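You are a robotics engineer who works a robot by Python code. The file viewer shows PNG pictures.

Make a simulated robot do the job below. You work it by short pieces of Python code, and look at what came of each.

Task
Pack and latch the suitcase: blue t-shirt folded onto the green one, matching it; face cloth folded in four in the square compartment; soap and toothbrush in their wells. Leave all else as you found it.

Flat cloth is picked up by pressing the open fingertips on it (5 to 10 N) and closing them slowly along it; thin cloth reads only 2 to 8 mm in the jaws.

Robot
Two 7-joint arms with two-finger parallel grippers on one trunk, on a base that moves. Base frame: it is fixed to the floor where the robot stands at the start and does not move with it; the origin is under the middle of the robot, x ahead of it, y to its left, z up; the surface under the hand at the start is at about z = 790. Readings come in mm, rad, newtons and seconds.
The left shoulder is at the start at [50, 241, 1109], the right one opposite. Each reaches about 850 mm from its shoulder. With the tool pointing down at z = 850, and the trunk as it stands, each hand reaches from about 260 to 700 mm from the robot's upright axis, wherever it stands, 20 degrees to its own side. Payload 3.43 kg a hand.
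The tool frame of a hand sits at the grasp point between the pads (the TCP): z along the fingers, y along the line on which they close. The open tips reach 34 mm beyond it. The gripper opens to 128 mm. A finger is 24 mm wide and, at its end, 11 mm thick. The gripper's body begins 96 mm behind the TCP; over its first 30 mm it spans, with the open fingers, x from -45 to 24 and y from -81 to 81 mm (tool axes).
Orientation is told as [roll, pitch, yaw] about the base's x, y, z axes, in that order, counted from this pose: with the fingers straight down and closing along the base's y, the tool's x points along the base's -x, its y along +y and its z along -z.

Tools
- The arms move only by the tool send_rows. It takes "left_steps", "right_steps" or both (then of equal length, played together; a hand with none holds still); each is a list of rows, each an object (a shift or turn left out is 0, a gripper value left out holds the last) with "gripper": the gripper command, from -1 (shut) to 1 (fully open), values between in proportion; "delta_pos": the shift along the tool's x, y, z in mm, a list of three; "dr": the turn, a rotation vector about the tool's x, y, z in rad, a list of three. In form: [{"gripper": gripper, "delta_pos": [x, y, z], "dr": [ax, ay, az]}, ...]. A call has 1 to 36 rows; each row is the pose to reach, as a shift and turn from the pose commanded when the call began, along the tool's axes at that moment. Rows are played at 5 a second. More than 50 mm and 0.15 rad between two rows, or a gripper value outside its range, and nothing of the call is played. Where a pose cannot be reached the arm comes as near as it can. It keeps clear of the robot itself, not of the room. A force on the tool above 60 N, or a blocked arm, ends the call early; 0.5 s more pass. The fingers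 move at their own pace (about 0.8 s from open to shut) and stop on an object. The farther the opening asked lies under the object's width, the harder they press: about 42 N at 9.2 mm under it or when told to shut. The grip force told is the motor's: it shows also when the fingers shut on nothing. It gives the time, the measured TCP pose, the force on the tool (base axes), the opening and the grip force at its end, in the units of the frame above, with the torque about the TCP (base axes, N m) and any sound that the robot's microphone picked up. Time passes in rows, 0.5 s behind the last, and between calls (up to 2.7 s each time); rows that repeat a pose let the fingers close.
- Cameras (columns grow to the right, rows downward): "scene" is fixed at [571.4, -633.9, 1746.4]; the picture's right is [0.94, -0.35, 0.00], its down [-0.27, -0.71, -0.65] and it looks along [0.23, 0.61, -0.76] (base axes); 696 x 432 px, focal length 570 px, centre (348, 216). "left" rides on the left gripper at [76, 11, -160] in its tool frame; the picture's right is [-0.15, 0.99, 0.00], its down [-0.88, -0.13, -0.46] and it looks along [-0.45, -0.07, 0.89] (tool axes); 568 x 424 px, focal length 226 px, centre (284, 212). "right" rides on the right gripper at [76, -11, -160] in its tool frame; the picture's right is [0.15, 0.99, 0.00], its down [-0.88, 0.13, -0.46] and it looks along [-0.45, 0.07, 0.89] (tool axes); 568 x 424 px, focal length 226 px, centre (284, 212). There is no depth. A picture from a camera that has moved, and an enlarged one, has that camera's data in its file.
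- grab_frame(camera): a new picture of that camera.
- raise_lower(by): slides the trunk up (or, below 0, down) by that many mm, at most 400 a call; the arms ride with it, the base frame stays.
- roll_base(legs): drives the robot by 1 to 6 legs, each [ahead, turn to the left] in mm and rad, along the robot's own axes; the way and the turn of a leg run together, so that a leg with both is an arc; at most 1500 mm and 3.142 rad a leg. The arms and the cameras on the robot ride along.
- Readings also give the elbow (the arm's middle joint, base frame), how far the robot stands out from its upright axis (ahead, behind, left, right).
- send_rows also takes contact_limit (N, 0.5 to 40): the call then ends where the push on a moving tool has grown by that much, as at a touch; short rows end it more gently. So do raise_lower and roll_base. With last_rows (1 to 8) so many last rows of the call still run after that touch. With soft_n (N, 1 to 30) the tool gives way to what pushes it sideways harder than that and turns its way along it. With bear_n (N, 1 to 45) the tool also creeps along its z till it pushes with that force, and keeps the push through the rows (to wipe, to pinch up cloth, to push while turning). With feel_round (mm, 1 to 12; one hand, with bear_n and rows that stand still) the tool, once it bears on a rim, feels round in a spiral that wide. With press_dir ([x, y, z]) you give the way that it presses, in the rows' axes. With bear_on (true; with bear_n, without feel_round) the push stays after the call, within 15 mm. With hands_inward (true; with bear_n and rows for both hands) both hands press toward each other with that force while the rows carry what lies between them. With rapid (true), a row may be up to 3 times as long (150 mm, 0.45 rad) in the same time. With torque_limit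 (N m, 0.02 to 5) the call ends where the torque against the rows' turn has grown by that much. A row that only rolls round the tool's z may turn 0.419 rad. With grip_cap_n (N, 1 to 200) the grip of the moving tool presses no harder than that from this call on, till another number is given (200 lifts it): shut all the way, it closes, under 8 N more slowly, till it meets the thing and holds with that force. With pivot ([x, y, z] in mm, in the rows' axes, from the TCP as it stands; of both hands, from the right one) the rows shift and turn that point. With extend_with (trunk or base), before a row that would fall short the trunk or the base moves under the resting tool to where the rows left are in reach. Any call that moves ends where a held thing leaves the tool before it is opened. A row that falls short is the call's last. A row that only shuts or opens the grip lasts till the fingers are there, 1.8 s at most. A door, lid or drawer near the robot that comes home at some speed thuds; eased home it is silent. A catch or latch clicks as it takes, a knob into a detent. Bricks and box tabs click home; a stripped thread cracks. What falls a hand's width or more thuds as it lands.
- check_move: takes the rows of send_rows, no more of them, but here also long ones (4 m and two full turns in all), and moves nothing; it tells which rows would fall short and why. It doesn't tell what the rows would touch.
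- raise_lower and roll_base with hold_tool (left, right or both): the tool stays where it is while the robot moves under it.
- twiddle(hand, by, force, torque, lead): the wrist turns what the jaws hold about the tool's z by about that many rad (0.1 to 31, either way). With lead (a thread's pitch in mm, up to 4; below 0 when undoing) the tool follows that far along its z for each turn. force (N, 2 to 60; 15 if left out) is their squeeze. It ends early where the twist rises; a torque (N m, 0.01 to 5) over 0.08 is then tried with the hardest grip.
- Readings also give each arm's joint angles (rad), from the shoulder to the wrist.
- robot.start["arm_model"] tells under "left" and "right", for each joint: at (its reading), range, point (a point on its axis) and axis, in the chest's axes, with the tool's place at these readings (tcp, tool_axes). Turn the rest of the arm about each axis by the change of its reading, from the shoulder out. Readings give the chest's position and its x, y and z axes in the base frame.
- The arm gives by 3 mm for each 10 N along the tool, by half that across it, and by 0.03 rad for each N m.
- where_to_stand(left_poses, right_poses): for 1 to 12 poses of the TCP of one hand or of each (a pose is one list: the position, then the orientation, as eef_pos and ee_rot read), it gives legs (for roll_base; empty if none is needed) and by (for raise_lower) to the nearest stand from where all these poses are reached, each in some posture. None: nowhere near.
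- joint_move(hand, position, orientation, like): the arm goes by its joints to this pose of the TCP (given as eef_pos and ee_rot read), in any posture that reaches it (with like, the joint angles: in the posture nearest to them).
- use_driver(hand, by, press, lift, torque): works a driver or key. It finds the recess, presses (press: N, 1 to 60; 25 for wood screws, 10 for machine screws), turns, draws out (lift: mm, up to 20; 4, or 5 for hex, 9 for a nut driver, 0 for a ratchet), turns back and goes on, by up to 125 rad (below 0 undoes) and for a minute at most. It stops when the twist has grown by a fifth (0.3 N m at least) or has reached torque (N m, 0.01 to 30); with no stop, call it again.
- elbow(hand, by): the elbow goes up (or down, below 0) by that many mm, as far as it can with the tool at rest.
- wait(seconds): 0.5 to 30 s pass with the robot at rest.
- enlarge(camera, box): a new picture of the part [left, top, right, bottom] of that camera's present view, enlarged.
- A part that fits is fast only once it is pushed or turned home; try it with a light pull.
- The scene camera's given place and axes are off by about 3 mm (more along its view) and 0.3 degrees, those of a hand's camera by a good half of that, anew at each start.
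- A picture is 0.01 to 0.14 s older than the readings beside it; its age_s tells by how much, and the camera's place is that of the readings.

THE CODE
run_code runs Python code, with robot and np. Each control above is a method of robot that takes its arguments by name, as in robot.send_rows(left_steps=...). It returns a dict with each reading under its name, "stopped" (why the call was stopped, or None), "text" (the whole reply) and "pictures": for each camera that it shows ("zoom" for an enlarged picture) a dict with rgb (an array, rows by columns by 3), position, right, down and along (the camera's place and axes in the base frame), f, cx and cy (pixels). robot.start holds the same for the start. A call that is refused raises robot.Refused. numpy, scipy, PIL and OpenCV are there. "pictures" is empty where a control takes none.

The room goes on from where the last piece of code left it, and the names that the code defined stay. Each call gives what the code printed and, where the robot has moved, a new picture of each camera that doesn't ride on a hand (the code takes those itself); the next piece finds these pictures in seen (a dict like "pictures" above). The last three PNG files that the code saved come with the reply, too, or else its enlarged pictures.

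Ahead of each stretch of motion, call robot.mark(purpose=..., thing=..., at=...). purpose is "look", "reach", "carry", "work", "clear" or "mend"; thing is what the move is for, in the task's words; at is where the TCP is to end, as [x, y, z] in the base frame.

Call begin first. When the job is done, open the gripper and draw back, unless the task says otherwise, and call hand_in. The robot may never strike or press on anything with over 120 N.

Request:
begin()

```text
The code runs in /workdir/runs/start0.
t: 0.0
left_eef_pos: [361.0, 254.5, 1018.0]
left_ee_rot: [-0.002, 0.002, 0.007]
left_ft_force: [0.0, 0.0, 0.0]
left_moment: [0.0, 0.0, 0.0]
left_gripper_width: 128.1
left_finger_force: 0.0
left_joint angles: [2.189, 1.044, -1.787, 2.079, -1.143, 1.705, -2.105]
left_elbow: [193.0, 499.0, 1206.0]
right_eef_pos: [433.7, -77.5, 949.6]
right_ee_rot: [0.0, 0.0, 0.0]
right_ft_force: [0.0, 0.0, 0.0]
right_moment: [0.0, 0.0, 0.0]
right_gripper_width: 128.1
right_finger_force: 0.1
right_joint angles: [1.688, 0.452, -1.473, 1.74, -1.442, 1.7, -1.84]
right_elbow: [335.0, -359.0, 1145.0]
trunk travel left (down, up): [-280.0, 121.0]
robot x, y, heading: [3.8, -0.9, -0.001]
stands out: [480.0, 280.0, 560.0, 420.0]
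chest position: [-0.0, -0.0, 1109.0]
chest axes: [[1.0, 0.0, 0.0], [0.0, 1.0, 0.0], [0.0, 0.0, 1.0]]
at 0 s; pictures: scene
```

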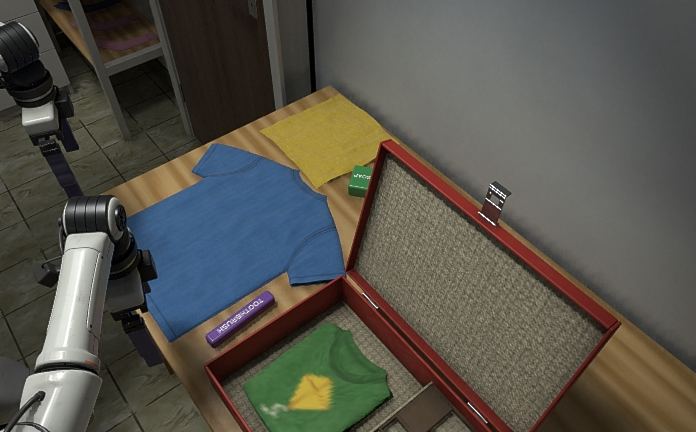

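```python
from PIL import Image
import json
print(robot.start.keys())
print(robot.start['arm_model'])
def save(p,name):
    Image.fromarray(p['rgb']).save(name)
P={}
for c in ['scene','left','right']:
    r=robot.grab_frame(camera=c)
    p=r['pictures'][c]; P[c]=p
    print(c,{k:v for k,v in p.items() if k!='rgb'})
    im=Image.fromarray(p['rgb']); im=im.resize((im.width*2,im.height*2),Image.LANCZOS); im.save(c+'0.png')
```

```text
dict_keys(['stopped', 'text', 't', 'left_eef_pos', 'left_ee_rot', 'left_ft_force', 'left_moment', 'left_gripper_width', 'left_finger_force', 'left_joint angles', 'left_elbow', 'right_eef_pos', 'right_ee_rot', 'right_ft_force', 'right_moment', 'right_gripper_width', 'right_finger_force', 'right_joint angles', 'right_elbow', 'trunk travel left (down, up)', 'robot x, y, heading', 'stands out', 'chest position', 'chest axes', 'pictures', 'arm_model'])
{'left': {'at': [2.18917, 1.04406, -1.78669, 2.07799, -1.14354, 1.70484, -2.10452], 'range': [[-1.15192, 2.96706], [-0.40143, 2.56563], [-2.56563, 2.56563], [0.03491, 2.51327], [-2.86234, 2.86234], [-2.00713, 2.00713], [-3.00197, 3.00197]], 'point': [[50.0, 176.8, 0.0], [50.0, 241.2, 0.0], [88.1, 321.5, 27.1], [193.2, 499.3, 96.6], [257.3, 428.1, 117.6], [361.6, 254.9, 144.9], [361.4, 254.8, 89.9]], 'axis': [[0.0, -1.0, 0.0], [-0.5797, 0.0, 0.8148], [-0.4096, -0.8645, -0.2914], [0.4154, 0.1076, -0.9032], [-0.5109, 0.8491, -0.1338], [0.8571, 0.5152, -0.0032], [0.0026, 0.0018, 1.0]], 'slides': [False, False, False, False, False, False, False], 'tcp': [360.9, 254.5, -91.1], 'tool_axes': [[-1.0, -0.0076, 0.0026], [-0.0076, 1.0, -0.0018], [-0.0026, -0.0018, -1.0]]}, 'right': {'at': [1.68791, 0.45204, -1.47271, 1.73957, -1.44112, 1.69925, -1.83975], 'range': [[-1.15192, 2.96706], [-0.40143, 2.56563], [-2.56563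, 2.56563], [0.03491, 2.51327], [-2.86234, 2.86234], [-2.00713, 2.00713], [-3.00197, 3.00197]], 'point': [[50.0, -176.7, 0.0], [50.0, -241.1, 0.0], [133.1, -281.8, 9.8], [335.4, -358.7, 35.5], [379.7, -272.5, 50.4], [433.7, -77.5, 76.6], [433.7, -77.5, 21.6]], 'axis': [[0.0, -1.0, 0.0], [0.1168, 0.0, -0.9932], [0.8934, -0.4368, 0.1051], [-0.1587, -0.088, 0.9834], [0.2643, 0.9559, 0.1282], [-0.9638, 0.2665, -0.0001], [0.0001, 0.0001, -1.0]], 'slides': [False, False, False, False, False, False, False], 'tcp': [433.7, -77.5, -159.4], 'tool_axes': [[-1.0, 0.0008, -0.0001], [0.0008, 1.0, 0.0001], [0.0001, 0.0001, -1.0]]}}
scene {'position': array([ 571.4, -633.9, 1746.4]), 'right': array([ 0.9359, -0.3523,  0.    ]), 'down': array([-0.267 , -0.7092, -0.6525]), 'along': array([ 0.2299,  0.6107, -0.7577]), 'f': 570.3, 'cx': 348.0, 'cy': 216.0, 'age_s': 0.097}
left {'position': array([ 285.7,  265.8, 1177.6]), 'right': array([ 0.1382,  0.9904, -0.0014]), 'down': array([ 0.8828, -0.1226,  0.4536]), 'along': array([ 0.4491, -0.0638, -0.8912]), 'f': 225.7, 'cx': 284.0, 'cy': 212.0, 'age_s': 0.088}
right {'position': array([ 357.3,  -88.1, 1109. ]), 'right': array([-1.464e-01,  9.892e-01,  7.000e-04]), 'down': array([0.8805, 0.1299, 0.4561]), 'along': array([ 0.451 ,  0.0673, -0.89  ]), 'f': 225.7, 'cx': 284.0, 'cy': 212.0, 'age_s': 0.094}
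at 0 s; pictures: scene0.png, left0.png, right0.png
```

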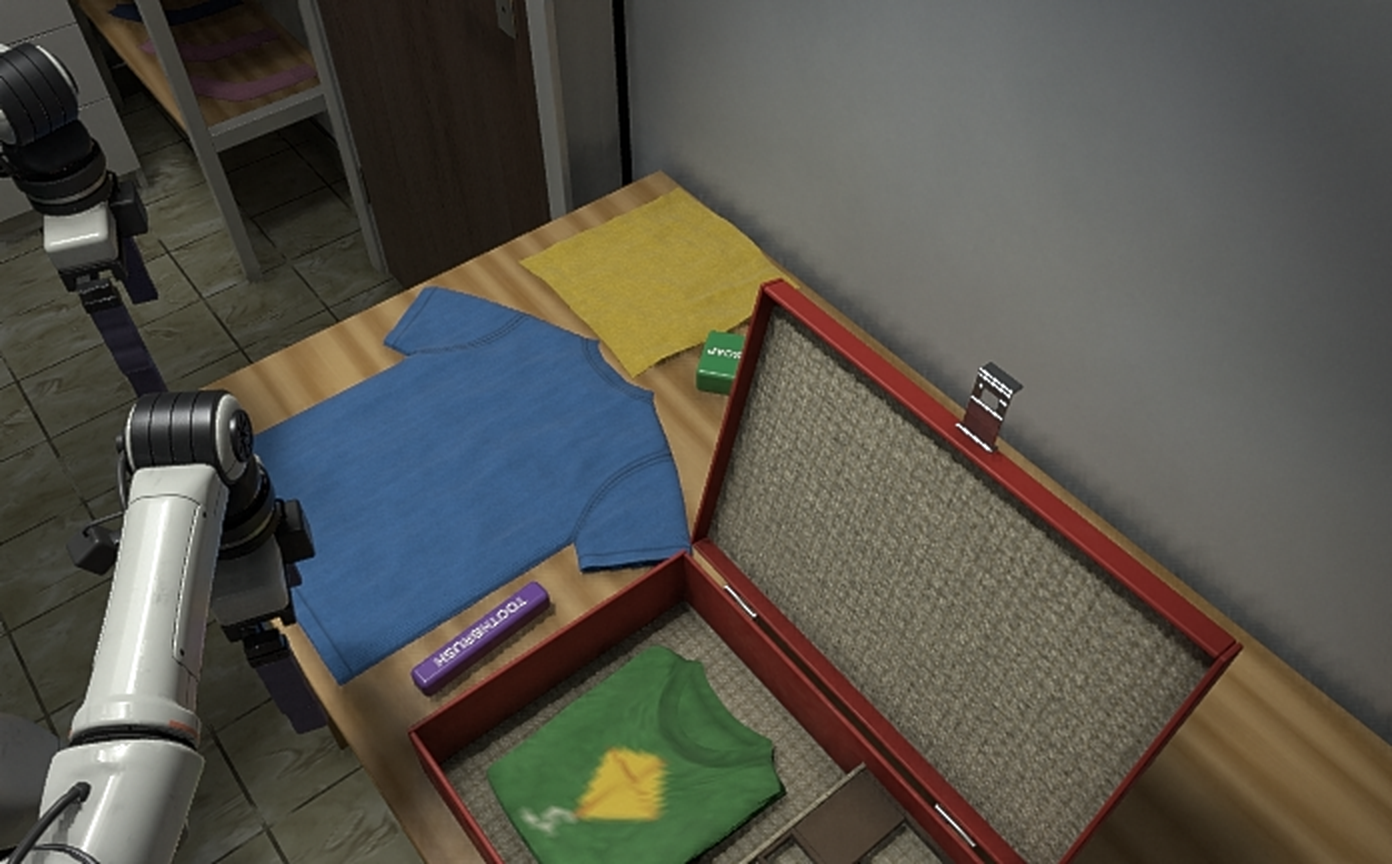

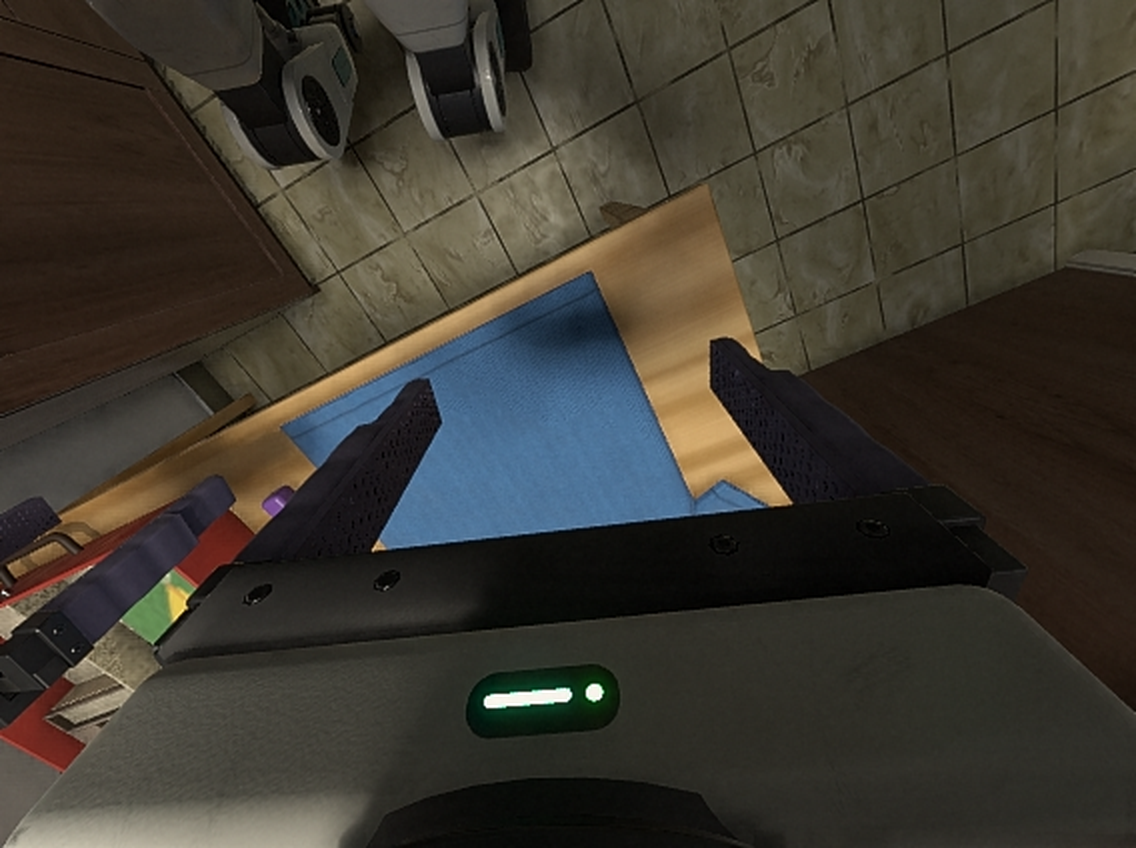

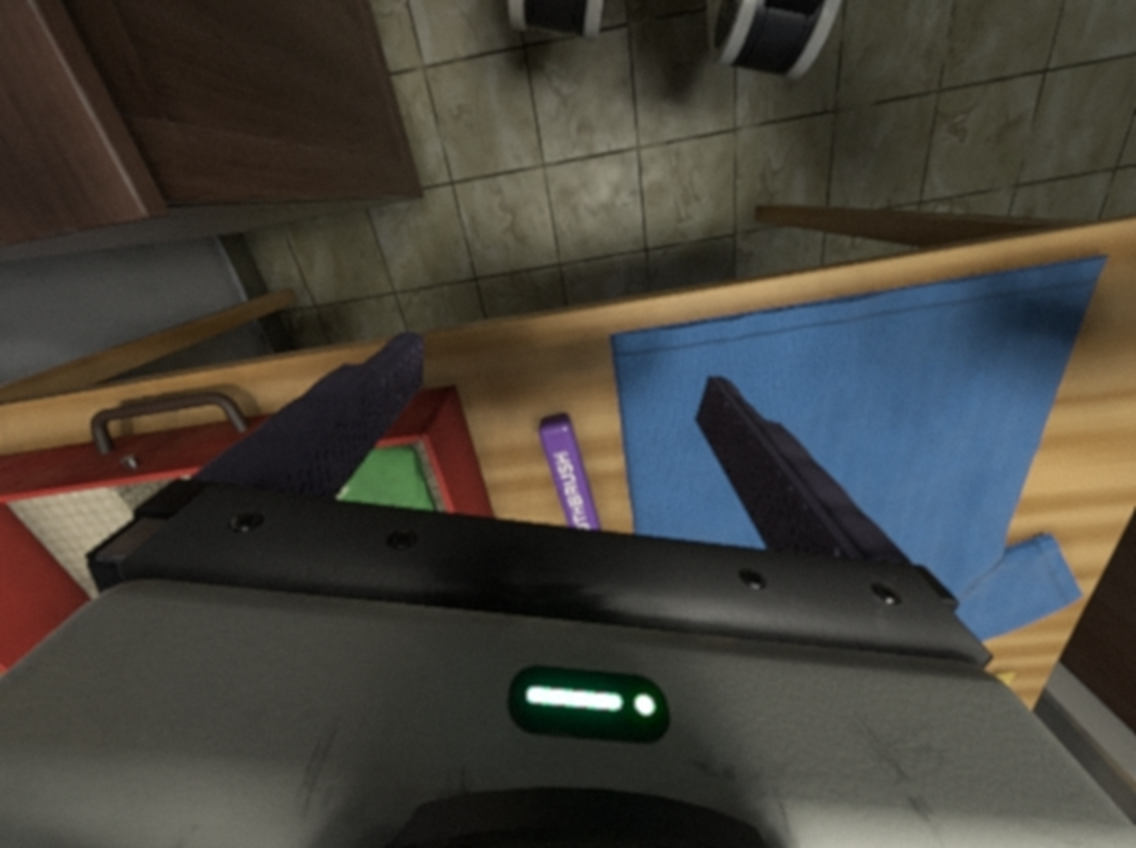

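```python
import cv2
def ray(p,u,v):
    d=p['along']+p['right']*(u-p['cx'])/p['f']+p['down']*(v-p['cy'])/p['f']
    return d
def bp(p,u,v,z):
    d=ray(p,u,v); t=(z-p['position'][2])/d[2]
    return p['position']+t*d
def proj(p,X):
    X=np.asarray(X,float)-p['position']
    z=X@p['along']
    return np.stack([p['cx']+p['f']*(X@p['right'])/z,p['cy']+p['f']*(X@p['down'])/z],-1)
def tri(obs):
    A=np.zeros((3,3));b=np.zeros(3)
    for p,u,v in obs:
        d=ray(p,u,v);d=d/np.linalg.norm(d);M=np.eye(3)-np.outer(d,d);A+=M;b+=M@p['position']
    X=np.linalg.solve(A,b)
    return X,[np.round(proj(p,X)-[u,v],1) for p,u,v in obs]
def zoom(cam,box,name=None):
    r=robot.enlarge(camera=cam,box=box); p=r['pictures']['zoom']
    if name: save(p,name)
    return p
z1=zoom('scene',[190,270,470,432],'z1.png')
z2=zoom('scene',[240,70,440,220],'z2.png')
z3=zoom('scene',[100,120,360,350],'z3.png')
for z in (z1,z2,z3): print(z['rgb'].shape,z['f'],z['cx'],z['cy'])
```

```text
(432, 696, 3) 1417.5 392.7 -104.9
(432, 696, 3) 1642.4 371.0 420.5
(432, 696, 3) 1071.1 569.6 180.3
at 0 s; pictures: z1.png, z2.png, z3.png
```

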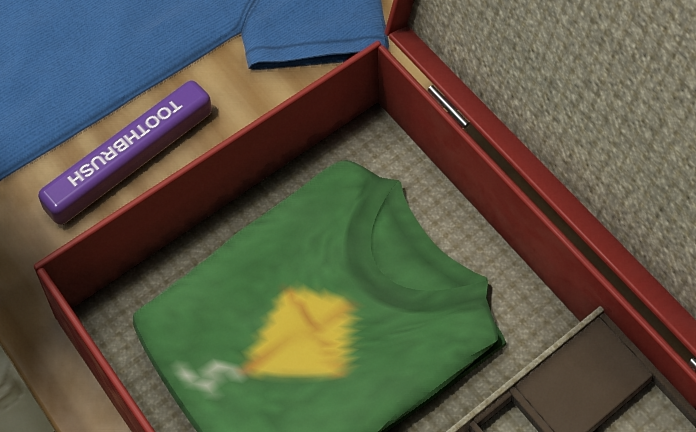

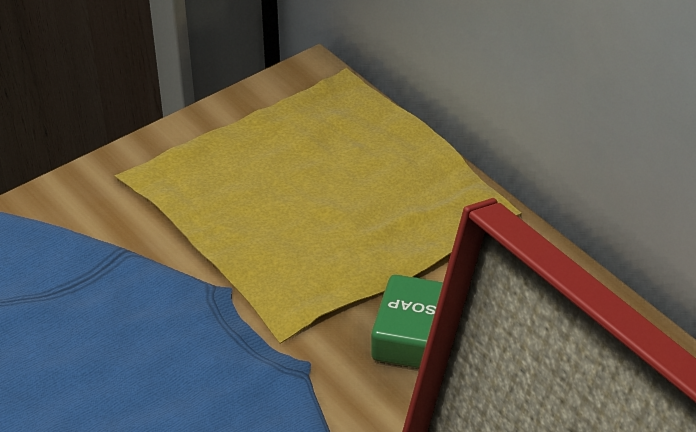

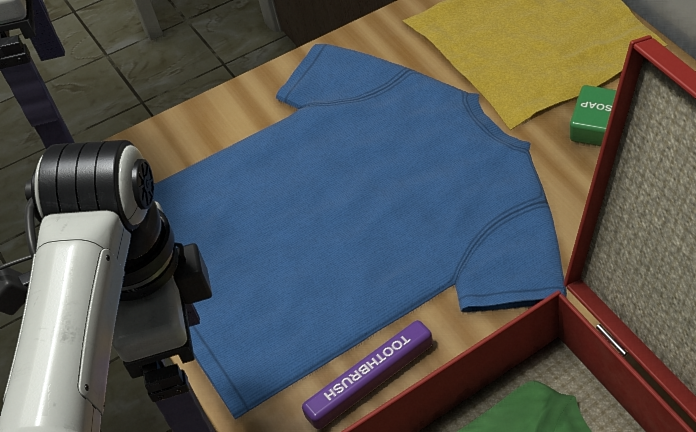

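```python
S,L,R=P['scene'],P['left'],P['right']
print('hem R',tri([(S,342/2,684/2),(L,281/2,427/2),(R,612/2,336/2)]))
print('hem L',tri([(L,592/2,271/2),(R,1106/2,256/2)]))
print('sleeve L',tri([(S,385/2,343/2),(L,724/2,480/2),(R,1046/2,534/2)]))
print('case FL top',tri([(S,411/2,733/2),(R,428/2,434/2)]))
def ortho(p,z,x0,x1,y0,y1,s=1.0,grid=50):
    # picture: up = +x, left = +y
    xs=np.arange(x1,x0,-1/s); ys=np.arange(y1,y0,-1/s)
    X,Y=np.meshgrid(xs,ys,indexing='ij')
    Q=np.stack([X,Y,np.full_like(X,z)],-1)
    uv=proj(p,Q).astype(np.float32)
    im=cv2.remap(p['rgb'],uv[...,0]-.5,uv[...,1]-.5,cv2.INTER_CUBIC)
    im=np.ascontiguousarray(im)
    if grid:
        for x in range(int(np.ceil(x0/grid))*grid,int(x1),grid):
            r=int((x1-x)*s); 
            im[r:r+1]=(im[r:r+1]*0.6+100).astype(np.uint8)
            cv2.putText(im,str(x),(2,r-2),cv2.FONT_HERSHEY_SIMPLEX,0.4,(255,255,255),1)
        for y in range(int(np.ceil(y0/grid))*grid,int(y1),grid):
            c=int((y1-y)*s); 
            im[:,c:c+1]=(im[:,c:c+1]*0.6+100).astype(np.uint8)
            cv2.putText(im,str(y),(c+2,12),cv2.FONT_HERSHEY_SIMPLEX,0.4,(255,255,255),1)
    return im
Image.fromarray(ortho(S,790,250,1250,-700,700,1.0)).save('o.png')
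```

```text
hem R (array([445.00454267, -39.3778735 , 789.93767752]), [array([0.5, 1.2]), array([-1.1, -0.4]), array([2.3, 1.2])])
hem L (array([343.09115139, 276.91912115, 786.77406199]), [array([-0.2, -0.9]), array([-0.4,  1.1])])
sleeve L (array([566.60746353, 388.19943799, 791.29496853]), [array([1.1, 2. ]), array([0.3, 0.2]), array([3.8, 0.9])])
case FL top (array([ 499.94495577, -151.9803534 ,  868.17100308]), [array([-0.6,  0.9]), array([0.7, 1.1])])
at 0 s; pictures: o.png
```

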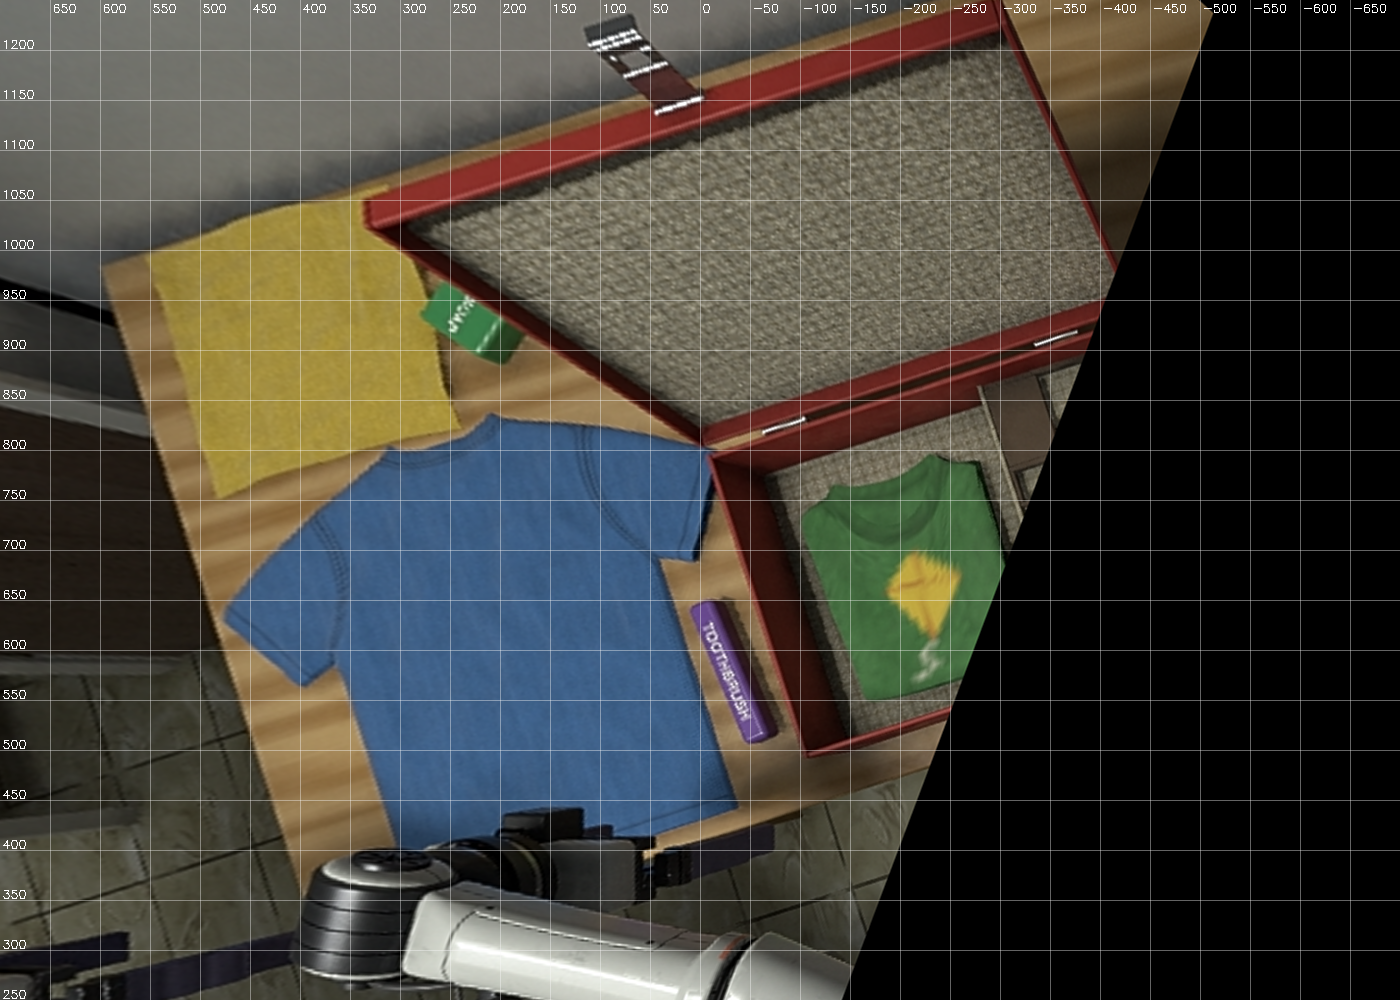

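```python
def fit_line(p,pts,z):
    Q=np.array([bp(p,u,v,z) for u,v in pts]); return Q
print(fit_line(L,[(708/2,184/2),(258/2,405/2),(90/2,495/2)],790))
print(fit_line(R,[(1130/2,222/2),(600/2,304/2),(10/2,405/2)],790))
print(fit_line(S,[(331,85.5),(695,376),(215,432),(102,194)],790))
TH=np.radians(17.7)
U=np.array([np.cos(TH),np.sin(TH),0]);V=np.array([-np.sin(TH),np.cos(TH),0]);Z=np.array([0,0,1.])
def W(u,v,z): return u*U+v*V+z*Z
def T(X): X=np.asarray(X,float); return np.stack([X@U,X@V,X@Z],-1)
def orthoT(p,z,u0,u1,v0,v1,s=1.0,grid=50):
    us=np.arange(u1,u0,-1/s); vs=np.arange(v1,v0,-1/s)
    A,B=np.meshgrid(us,vs,indexing='ij')
    Q=A[...,None]*U+B[...,None]*V+z*Z
    uv=proj(p,Q).astype(np.float32)
    behind=((Q-p['position'])@p['along'])<1
    uv[behind]=-100
    im=np.ascontiguousarray(cv2.remap(p['rgb'],uv[...,0]-.5,uv[...,1]-.5,cv2.INTER_CUBIC))
    if grid:
        for x in range(int(np.ceil(u0/grid))*grid,int(u1),grid):
            r=int(round((u1-x)*s)); 
            im[r:r+1]=(im[r:r+1]*0.7+70).astype(np.uint8)
            cv2.putText(im,str(x),(2,r-2),cv2.FONT_HERSHEY_SIMPLEX,0.4,(255,255,255),1)
        for y in range(int(np.ceil(v0/grid))*grid,int(v1),grid):
            c=int(round((v1-y)*s)); 
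            im[:,c:c+1]=(im[:,c:c+1]*0.7+70).astype(np.uint8)
            cv2.putText(im,str(y),(c+2,12),cv2.FONT_HERSHEY_SIMPLEX,0.4,(255,255,255),1)
    return im
Image.fromarray(orthoT(S,790,350,1150,-700,350,1.3)).save('o.png')
Image.fromarray(orthoT(R,790,-100,900,-900,400,1.0)).save('o2.png')
Image.fromarray(orthoT(L,0,-500,1000,-900,900,0.7,100)).save('o3.png')
```

```text
[[ 293.43137217  371.37433558  790.        ]
 [ 420.83433144  -49.11117104  790.        ]
 [ 494.8570915  -270.26874918  790.        ]]
[[ 320.74063363  273.94209852  790.        ]
 [ 422.45962429  -55.64086755  790.        ]
 [ 565.83146926 -495.04964398  790.        ]]
[[ 984.9955378   597.75276274  790.        ]
 [1307.88452892 -433.24551849  790.        ]
 [ 486.22579474 -230.09701191  790.        ]
 [ 357.92898888  397.56558049  790.        ]]
at 0 s; pictures: o.png, o2.png, o3.png
```

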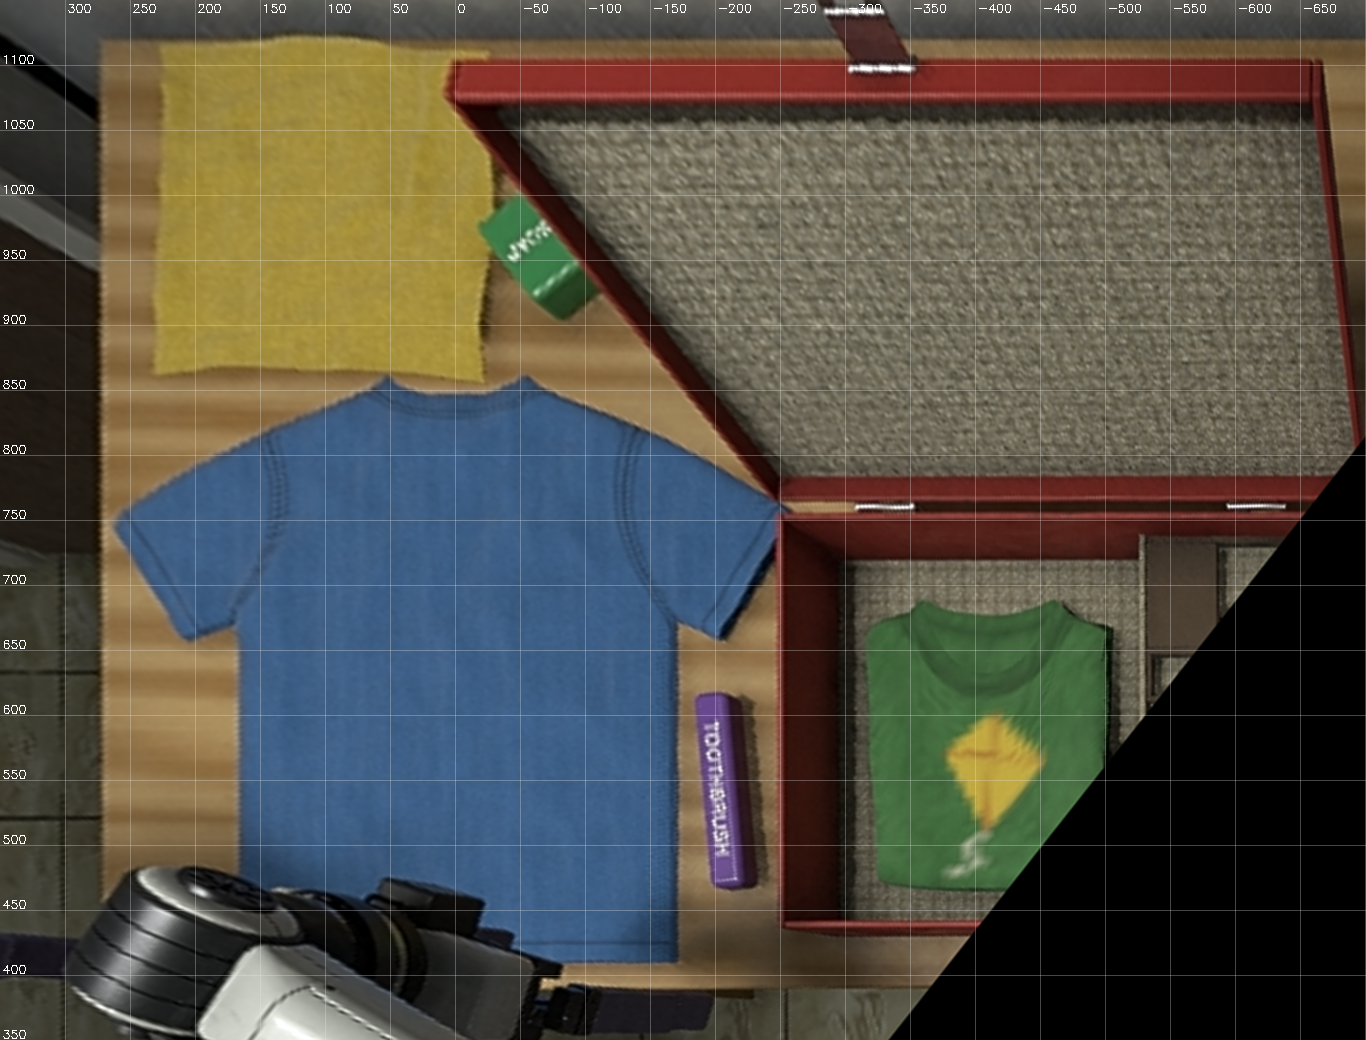

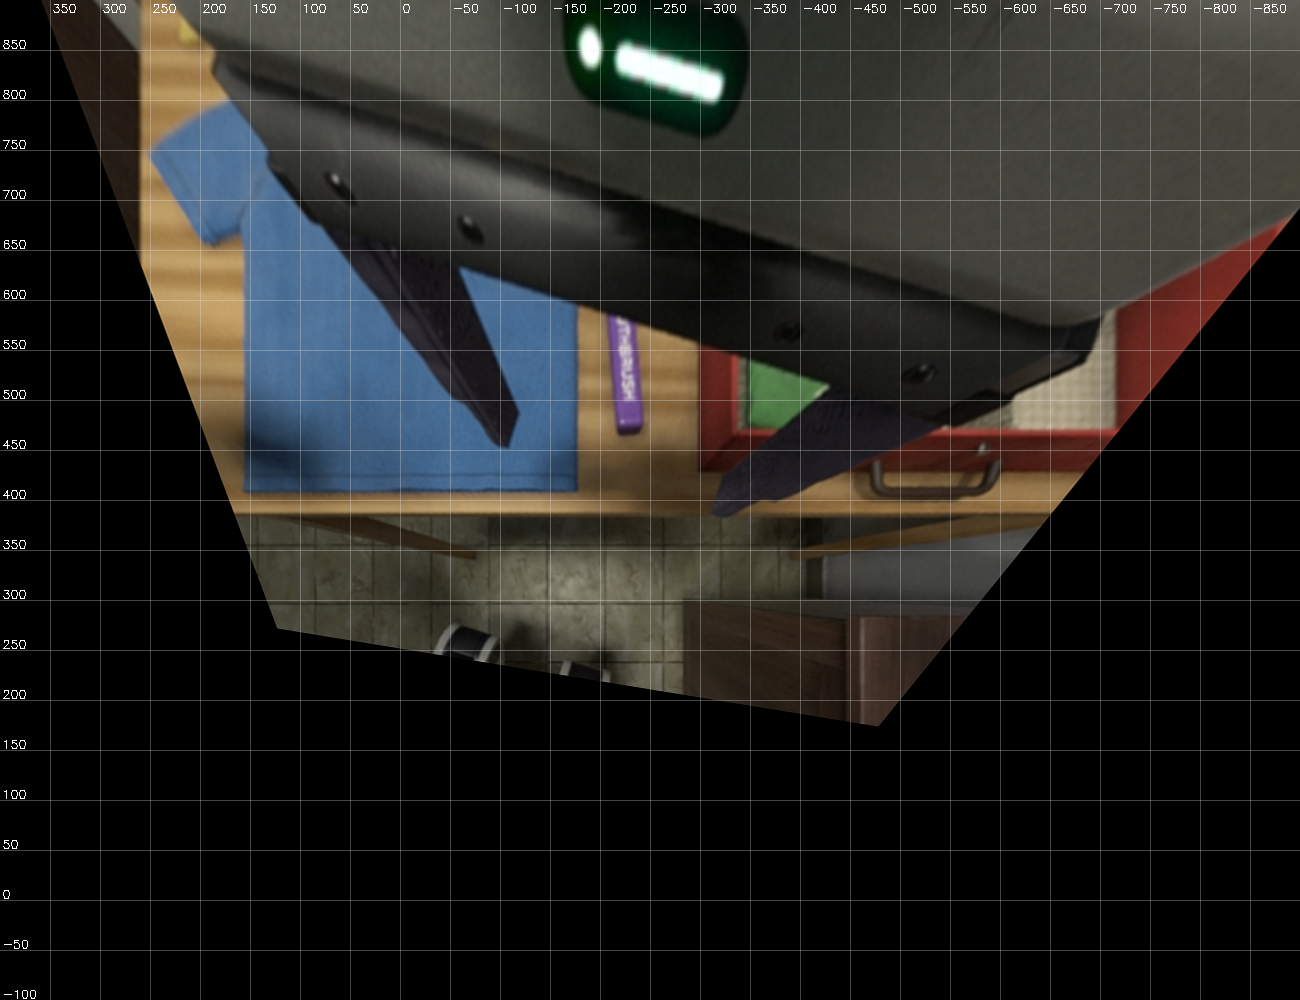

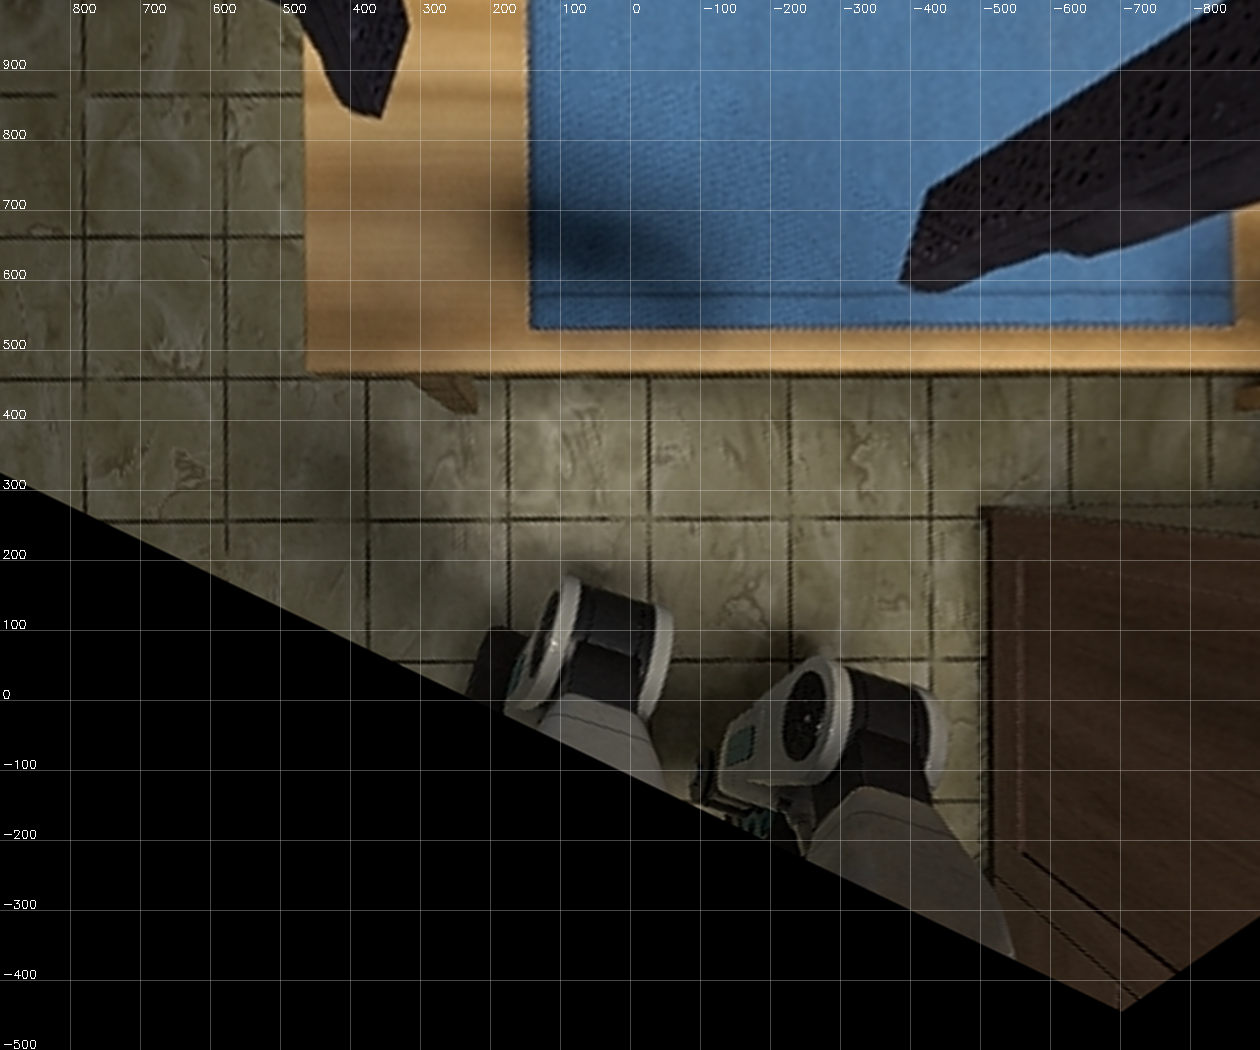

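```python
Image.fromarray(np.clip(orthoT(S,0,-200,2200,-600,2400,0.45,200).astype(float)*1.8,0,255).astype(np.uint8)).save('o.png')
z=zoom('scene',[0,0,348,216]); Image.fromarray(np.clip(z['rgb'].astype(float)*2,0,255).astype(np.uint8)).resize((1392,864)).save('z1.png')
z=zoom('scene',[0,216,348,432]); Image.fromarray(np.clip(z['rgb'].astype(float)*2,0,255).astype(np.uint8)).resize((1392,864)).save('z2.png')
```

```text
at 0 s; pictures: o.png, z1.png, z2.png
```

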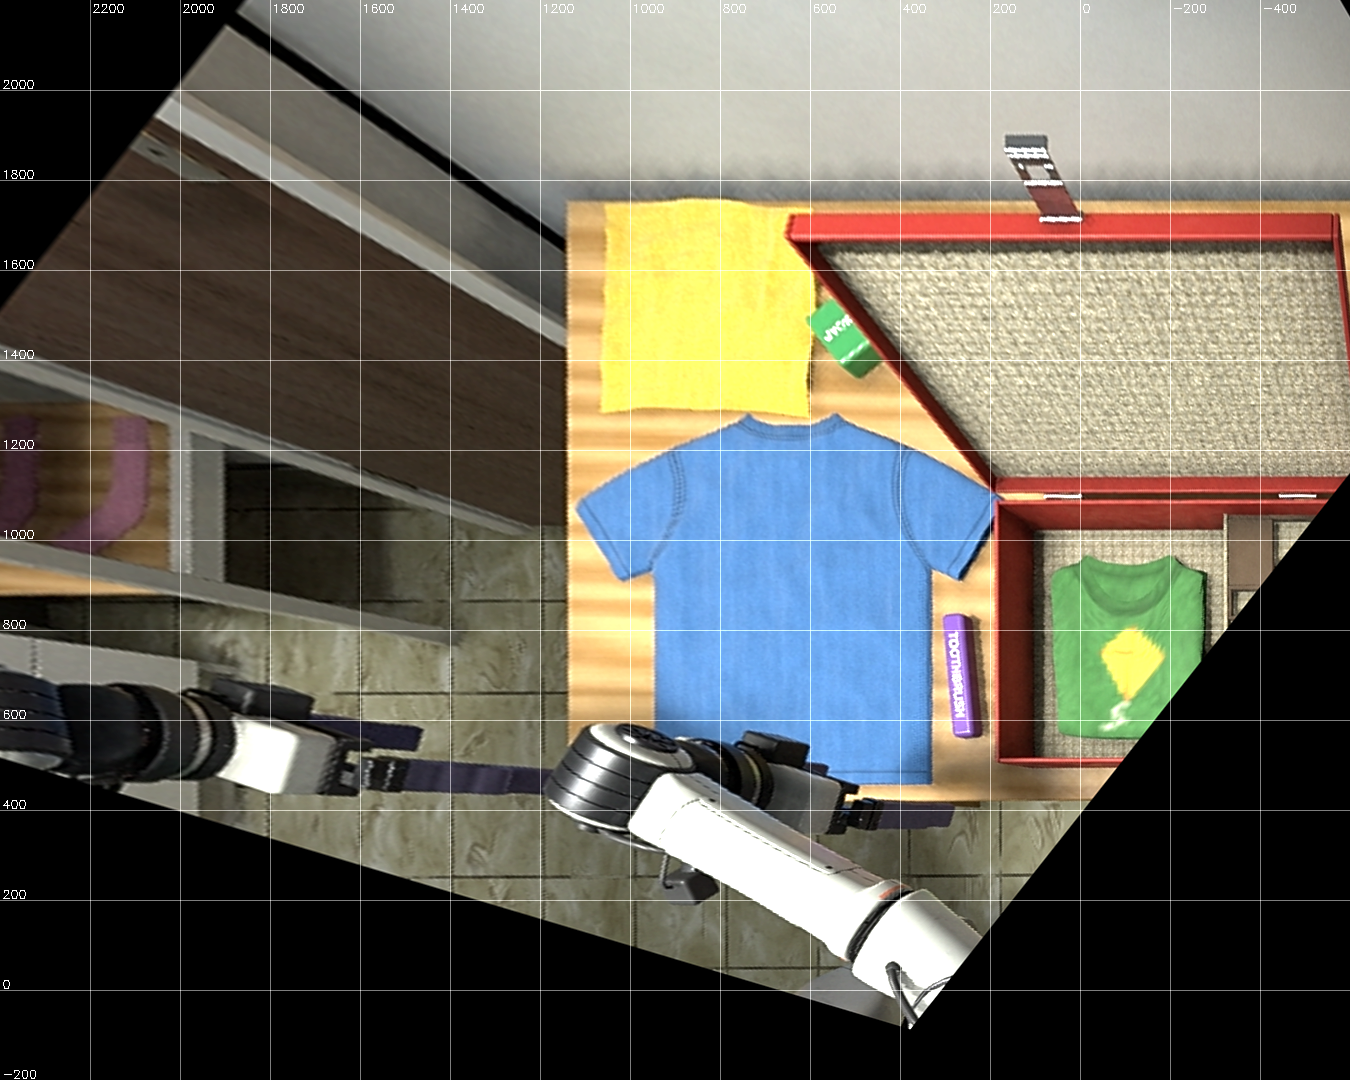

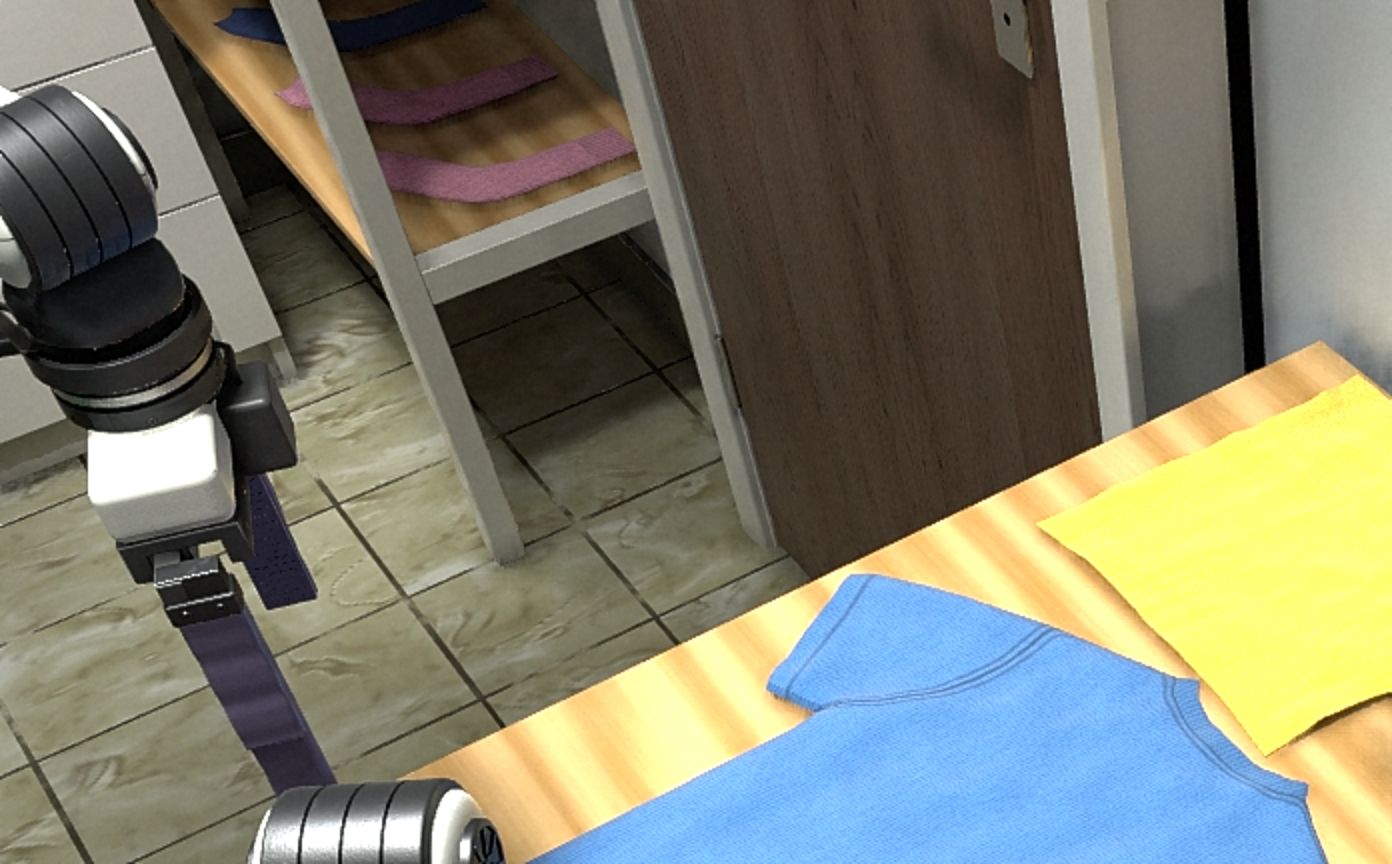

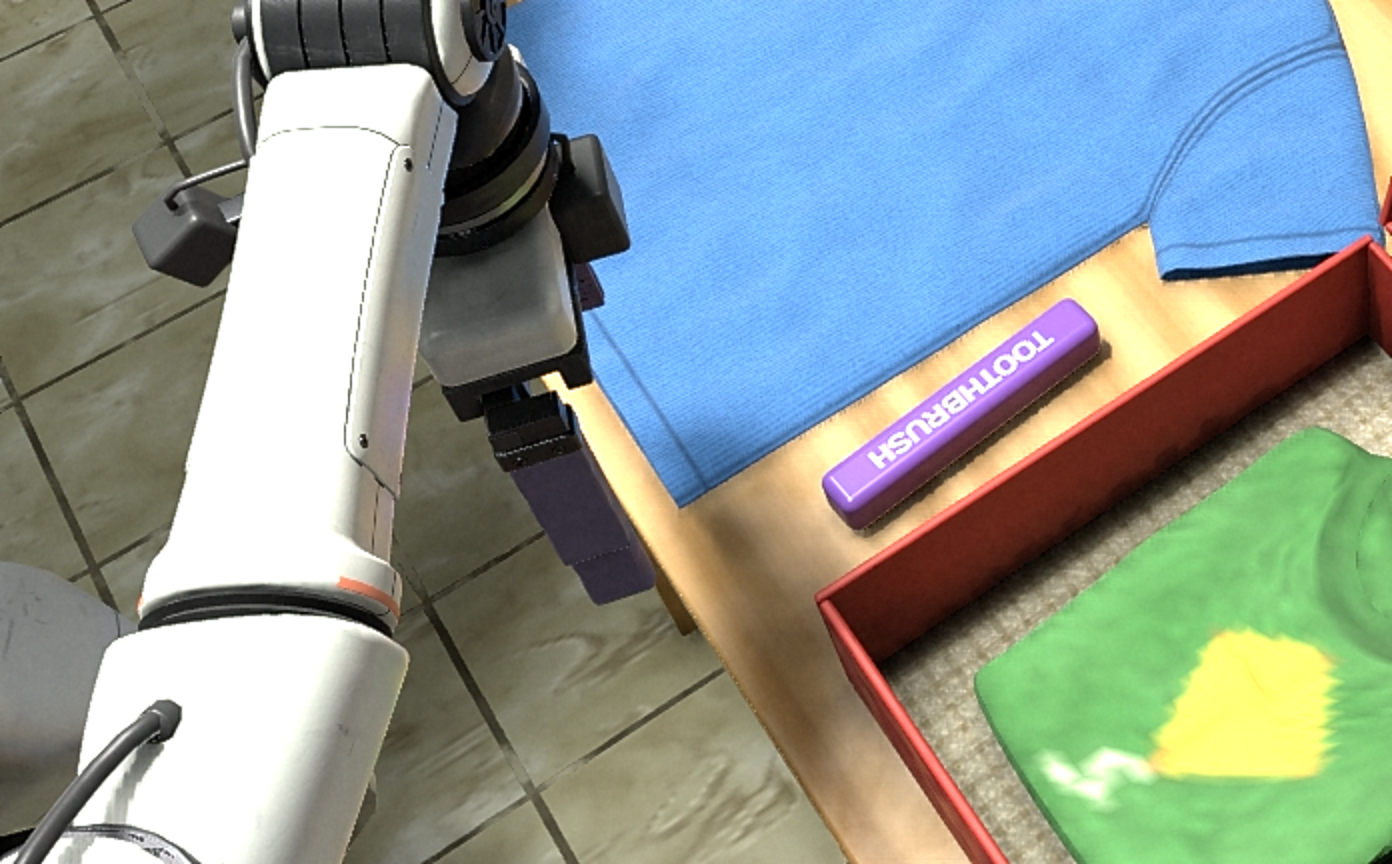

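```python
np.set_printoptions(precision=1,suppress=True,linewidth=160)
def tT(obs):
    X,e=tri(obs); return T(X),e
print('leg L foot',T(bp(R,756/2,213/2,0)),T(bp(L,606/2,215/2,0)))
print('leg R foot',T(bp(R,290/2,298/2,0)),T(bp(L,250/2,400/2,0)),T(bp(S,686/4,216+632/4,0)))
print('cab foot',T(bp(R,420/2,195/2,0)),T(bp(L,313/2,292/2,0)))
print('knee L',tri([(L,462/2,132/2),(R,770/2,68/2)]))
print('knee R',tri([(L,292/2,165/2),(R,555/2,32/2)]))
for nm,(u,v) in dict(FL=(206,366.5),BL=(342,276)).items(): print(nm,T(bp(S,u,v,868)))
for X in [(1050,100),(950,-85),(860,0),(1100,0)]:
    pos=W(X[0],X[1],824)
    r=robot.where_to_stand(left_poses=[list(pos)+[0,0,TH]])
    print(X,r['text'])
    r=robot.where_to_stand(right_poses=[list(pos)+[0,0,TH]])
    print(X,r['text'])
zl=zoom('left',[0,0,300,220],'z1.png'); zr=zoom('right',[0,0,300,290],'z2.png')
```

```text
leg L foot [420.9 215.    0. ] [430.8 227.2   0. ]
leg R foot [ 428.7 -890.6    0. ] [ 431.3 -879.4    0. ] [410.6 225.7   0. ]
cab foot [ 265.8 -512.5    0. ] [ 271.2 -517.3    0. ]
knee L (array([190.3, 130.5, 438.1]), [array([0.2, 0.4]), array([ 0.1, -0.6])])
knee R (array([ 192.3, -127.6,  422.2]), [array([-0. , -0.1]), array([0. , 0.1])])
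FL [ 432.2 -296.4  868. ]
BL [ 720.5 -293.   868. ]
(1050, 100) legs: [[0.0, 0.983], [811.2, 0.0], [0.0, -2.03]]
by: 0.0
(1050, 100) legs: [[0.0, 0.983], [811.2, 0.0], [0.0, -0.983]]
by: 0.0
(950, -85) legs: [[0.0, -0.321], [237.2, 0.0], [0.0, -0.726]]
by: -100.0
(950, -85) legs: [[0.0, 0.983], [811.2, 0.0], [0.0, -0.983]]
by: 0.0
(860, 0) legs: [[0.0, 0.464], [167.7, 0.0], [0.0, -0.988]]
by: 0.0
(860, 0) legs: [[0.0, 1.063], [772.2, 0.0], [0.0, -1.063]]
by: 0.0
(1100, 0) legs: [[0.0, 0.983], [811.2, 0.0], [0.0, -2.553]]
by: 0.0
(1100, 0) legs: [[0.0, 0.909], [855.1, 0.0], [0.0, -0.909]]
by: 0.0
at 0 s; pictures: scene, z1.png, z2.png
```

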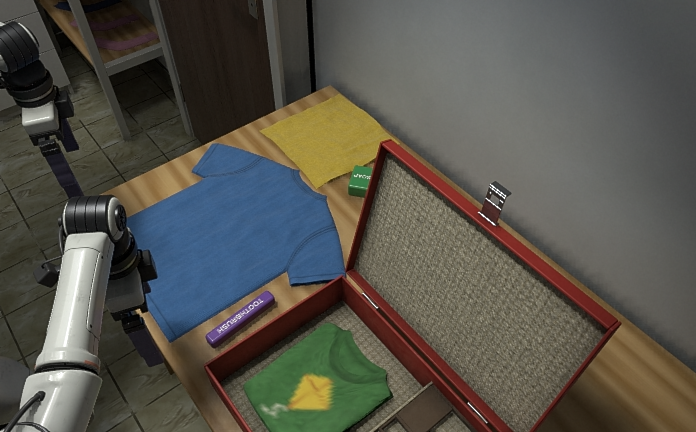

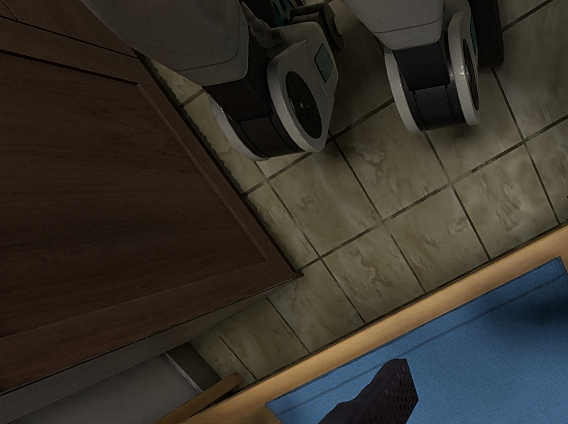

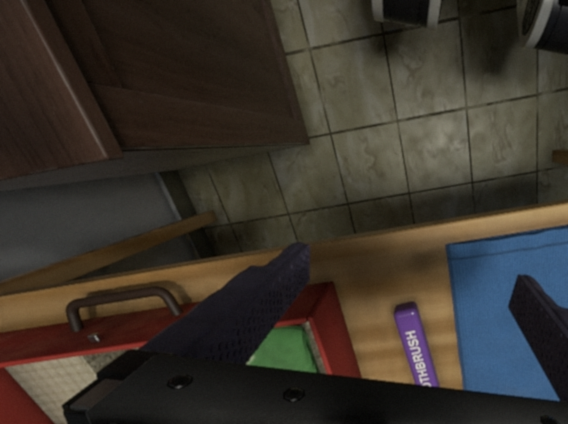

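```python
from scipy.spatial.transform import Rotation as Ro, Slerp
R0=np.array([[-1,0,0],[0,1,0],[0,0,-1.]])
def rpy2R(r): return Ro.from_euler('xyz',r).as_matrix()@R0
def R2rpy(M): return Ro.from_matrix(M@R0.T).as_euler('xyz')
def Rz(a): return Ro.from_rotvec([0,0,a]).as_matrix()
def tool(yaw,lu=0,lv=0):
    """yaw (deg) in the table's axes; the wrist leans toward +u by lu and toward +v by lv (deg)"""
    a=np.radians(lu)*V-np.radians(lv)*U
    return Ro.from_rotvec(a).as_matrix()@Rz(TH+np.radians(yaw))@R0
AM=robot.start['arm_model']
def fk(h,q):
    m=AM[h];Rm=np.eye(3);t=np.zeros(3);pts=[];axs=[]
    for i in range(7):
        a=np.array(m['axis'][i]);a=a/np.linalg.norm(a);p=np.array(m['point'][i])
        pts.append(Rm@p+t);axs.append(Rm@a)
        Ri=Ro.from_rotvec(a*(q[i]-m['at'][i])).as_matrix()
        t=t+Rm@(p-Ri@p);Rm=Rm@Ri
    return Rm@np.array(m['tcp'])+t,Rm@Ro.from_matrix(np.array(m['tool_axes']).T).as_matrix(),np.array(pts),np.array(axs)
for h in AM:
    p,M,pts,ax=fk(h,AM[h]['at']); print(h,p,np.linalg.norm(pts[3]-pts[1]),np.linalg.norm(pts[5]-pts[3]),np.linalg.norm(p-pts[5]))
def standof(legs,x=3.8,y=-0.9,a=-0.001):
    for d,t in legs:
        if abs(t)<1e-6: x+=d*np.cos(a);y+=d*np.sin(a)
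        else:
            r=d/t; x+=r*(np.sin(a+t)-np.sin(a)); y-=r*(np.cos(a+t)-np.cos(a)); a+=t
    return T([x,y,0])[:2],np.degrees(a-TH)
for u in [740,770,800,830,860]:
  for vv in (0,-100):
    r=robot.where_to_stand(left_poses=[list(W(u,vv+200,824))+list(R2rpy(tool(90)))],right_poses=[list(W(u,vv-150,824))+list(R2rpy(tool(-90)))])
    print(u,vv,r.get('legs'),r.get('by'), standof(r['legs']) if r.get('legs') is not None else None)
# cabinet top
for z in (500,600,700,800): print(z,T(bp(zr,120,155,z)))
```

```text
left [360.9 254.5 -91.1] 310.569493028533 300.7038576407027 236.00137711462617
right [ 433.7  -77.5 -159.4] 310.7139681443369 300.708396956254 236.0
740 0 [[225.0, 0.0], [0.0, 0.262]] 0.0 (array([217.6, -70.6]), np.float64(-2.7458015470855126))
740 -100 [[225.0, 0.0], [0.0, 0.262]] 0.0 (array([217.6, -70.6]), np.float64(-2.7458015470855126))
770 0 [[225.0, 0.0], [0.0, 0.262]] 0.0 (array([217.6, -70.6]), np.float64(-2.7458015470855126))
770 -100 [[225.0, 0.0], [0.0, 0.262]] 0.0 (array([217.6, -70.6]), np.float64(-2.7458015470855126))
800 0 [[0.0, 0.909], [855.1, 0.0], [0.0, -1.433]] 0.0 (array([709.5, 480.2]), np.float64(-47.78028424436822))
800 -100 [[225.0, 0.0], [0.0, 0.262]] 0.0 (array([217.6, -70.6]), np.float64(-2.7458015470855126))
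830 0 [[0.0, 0.983], [811.2, 0.0], [0.0, -1.244]] 0.0 (array([637.6, 503.7]), np.float64(-32.71149423242757))
830 -100 None None None
860 0 [[0.0, 0.909], [855.1, 0.0], [0.0, -1.171]] -100.0 (array([709.5, 480.2]), np.float64(-32.76879001194065))
860 -100 None None None
500 [ 254.8 -682.1  500. ]
600 [ 264.4 -601.8  600. ]
700 [ 274.1 -521.4  700. ]
800 [ 283.8 -441.   800. ]
at 0 s; pictures: scene
```

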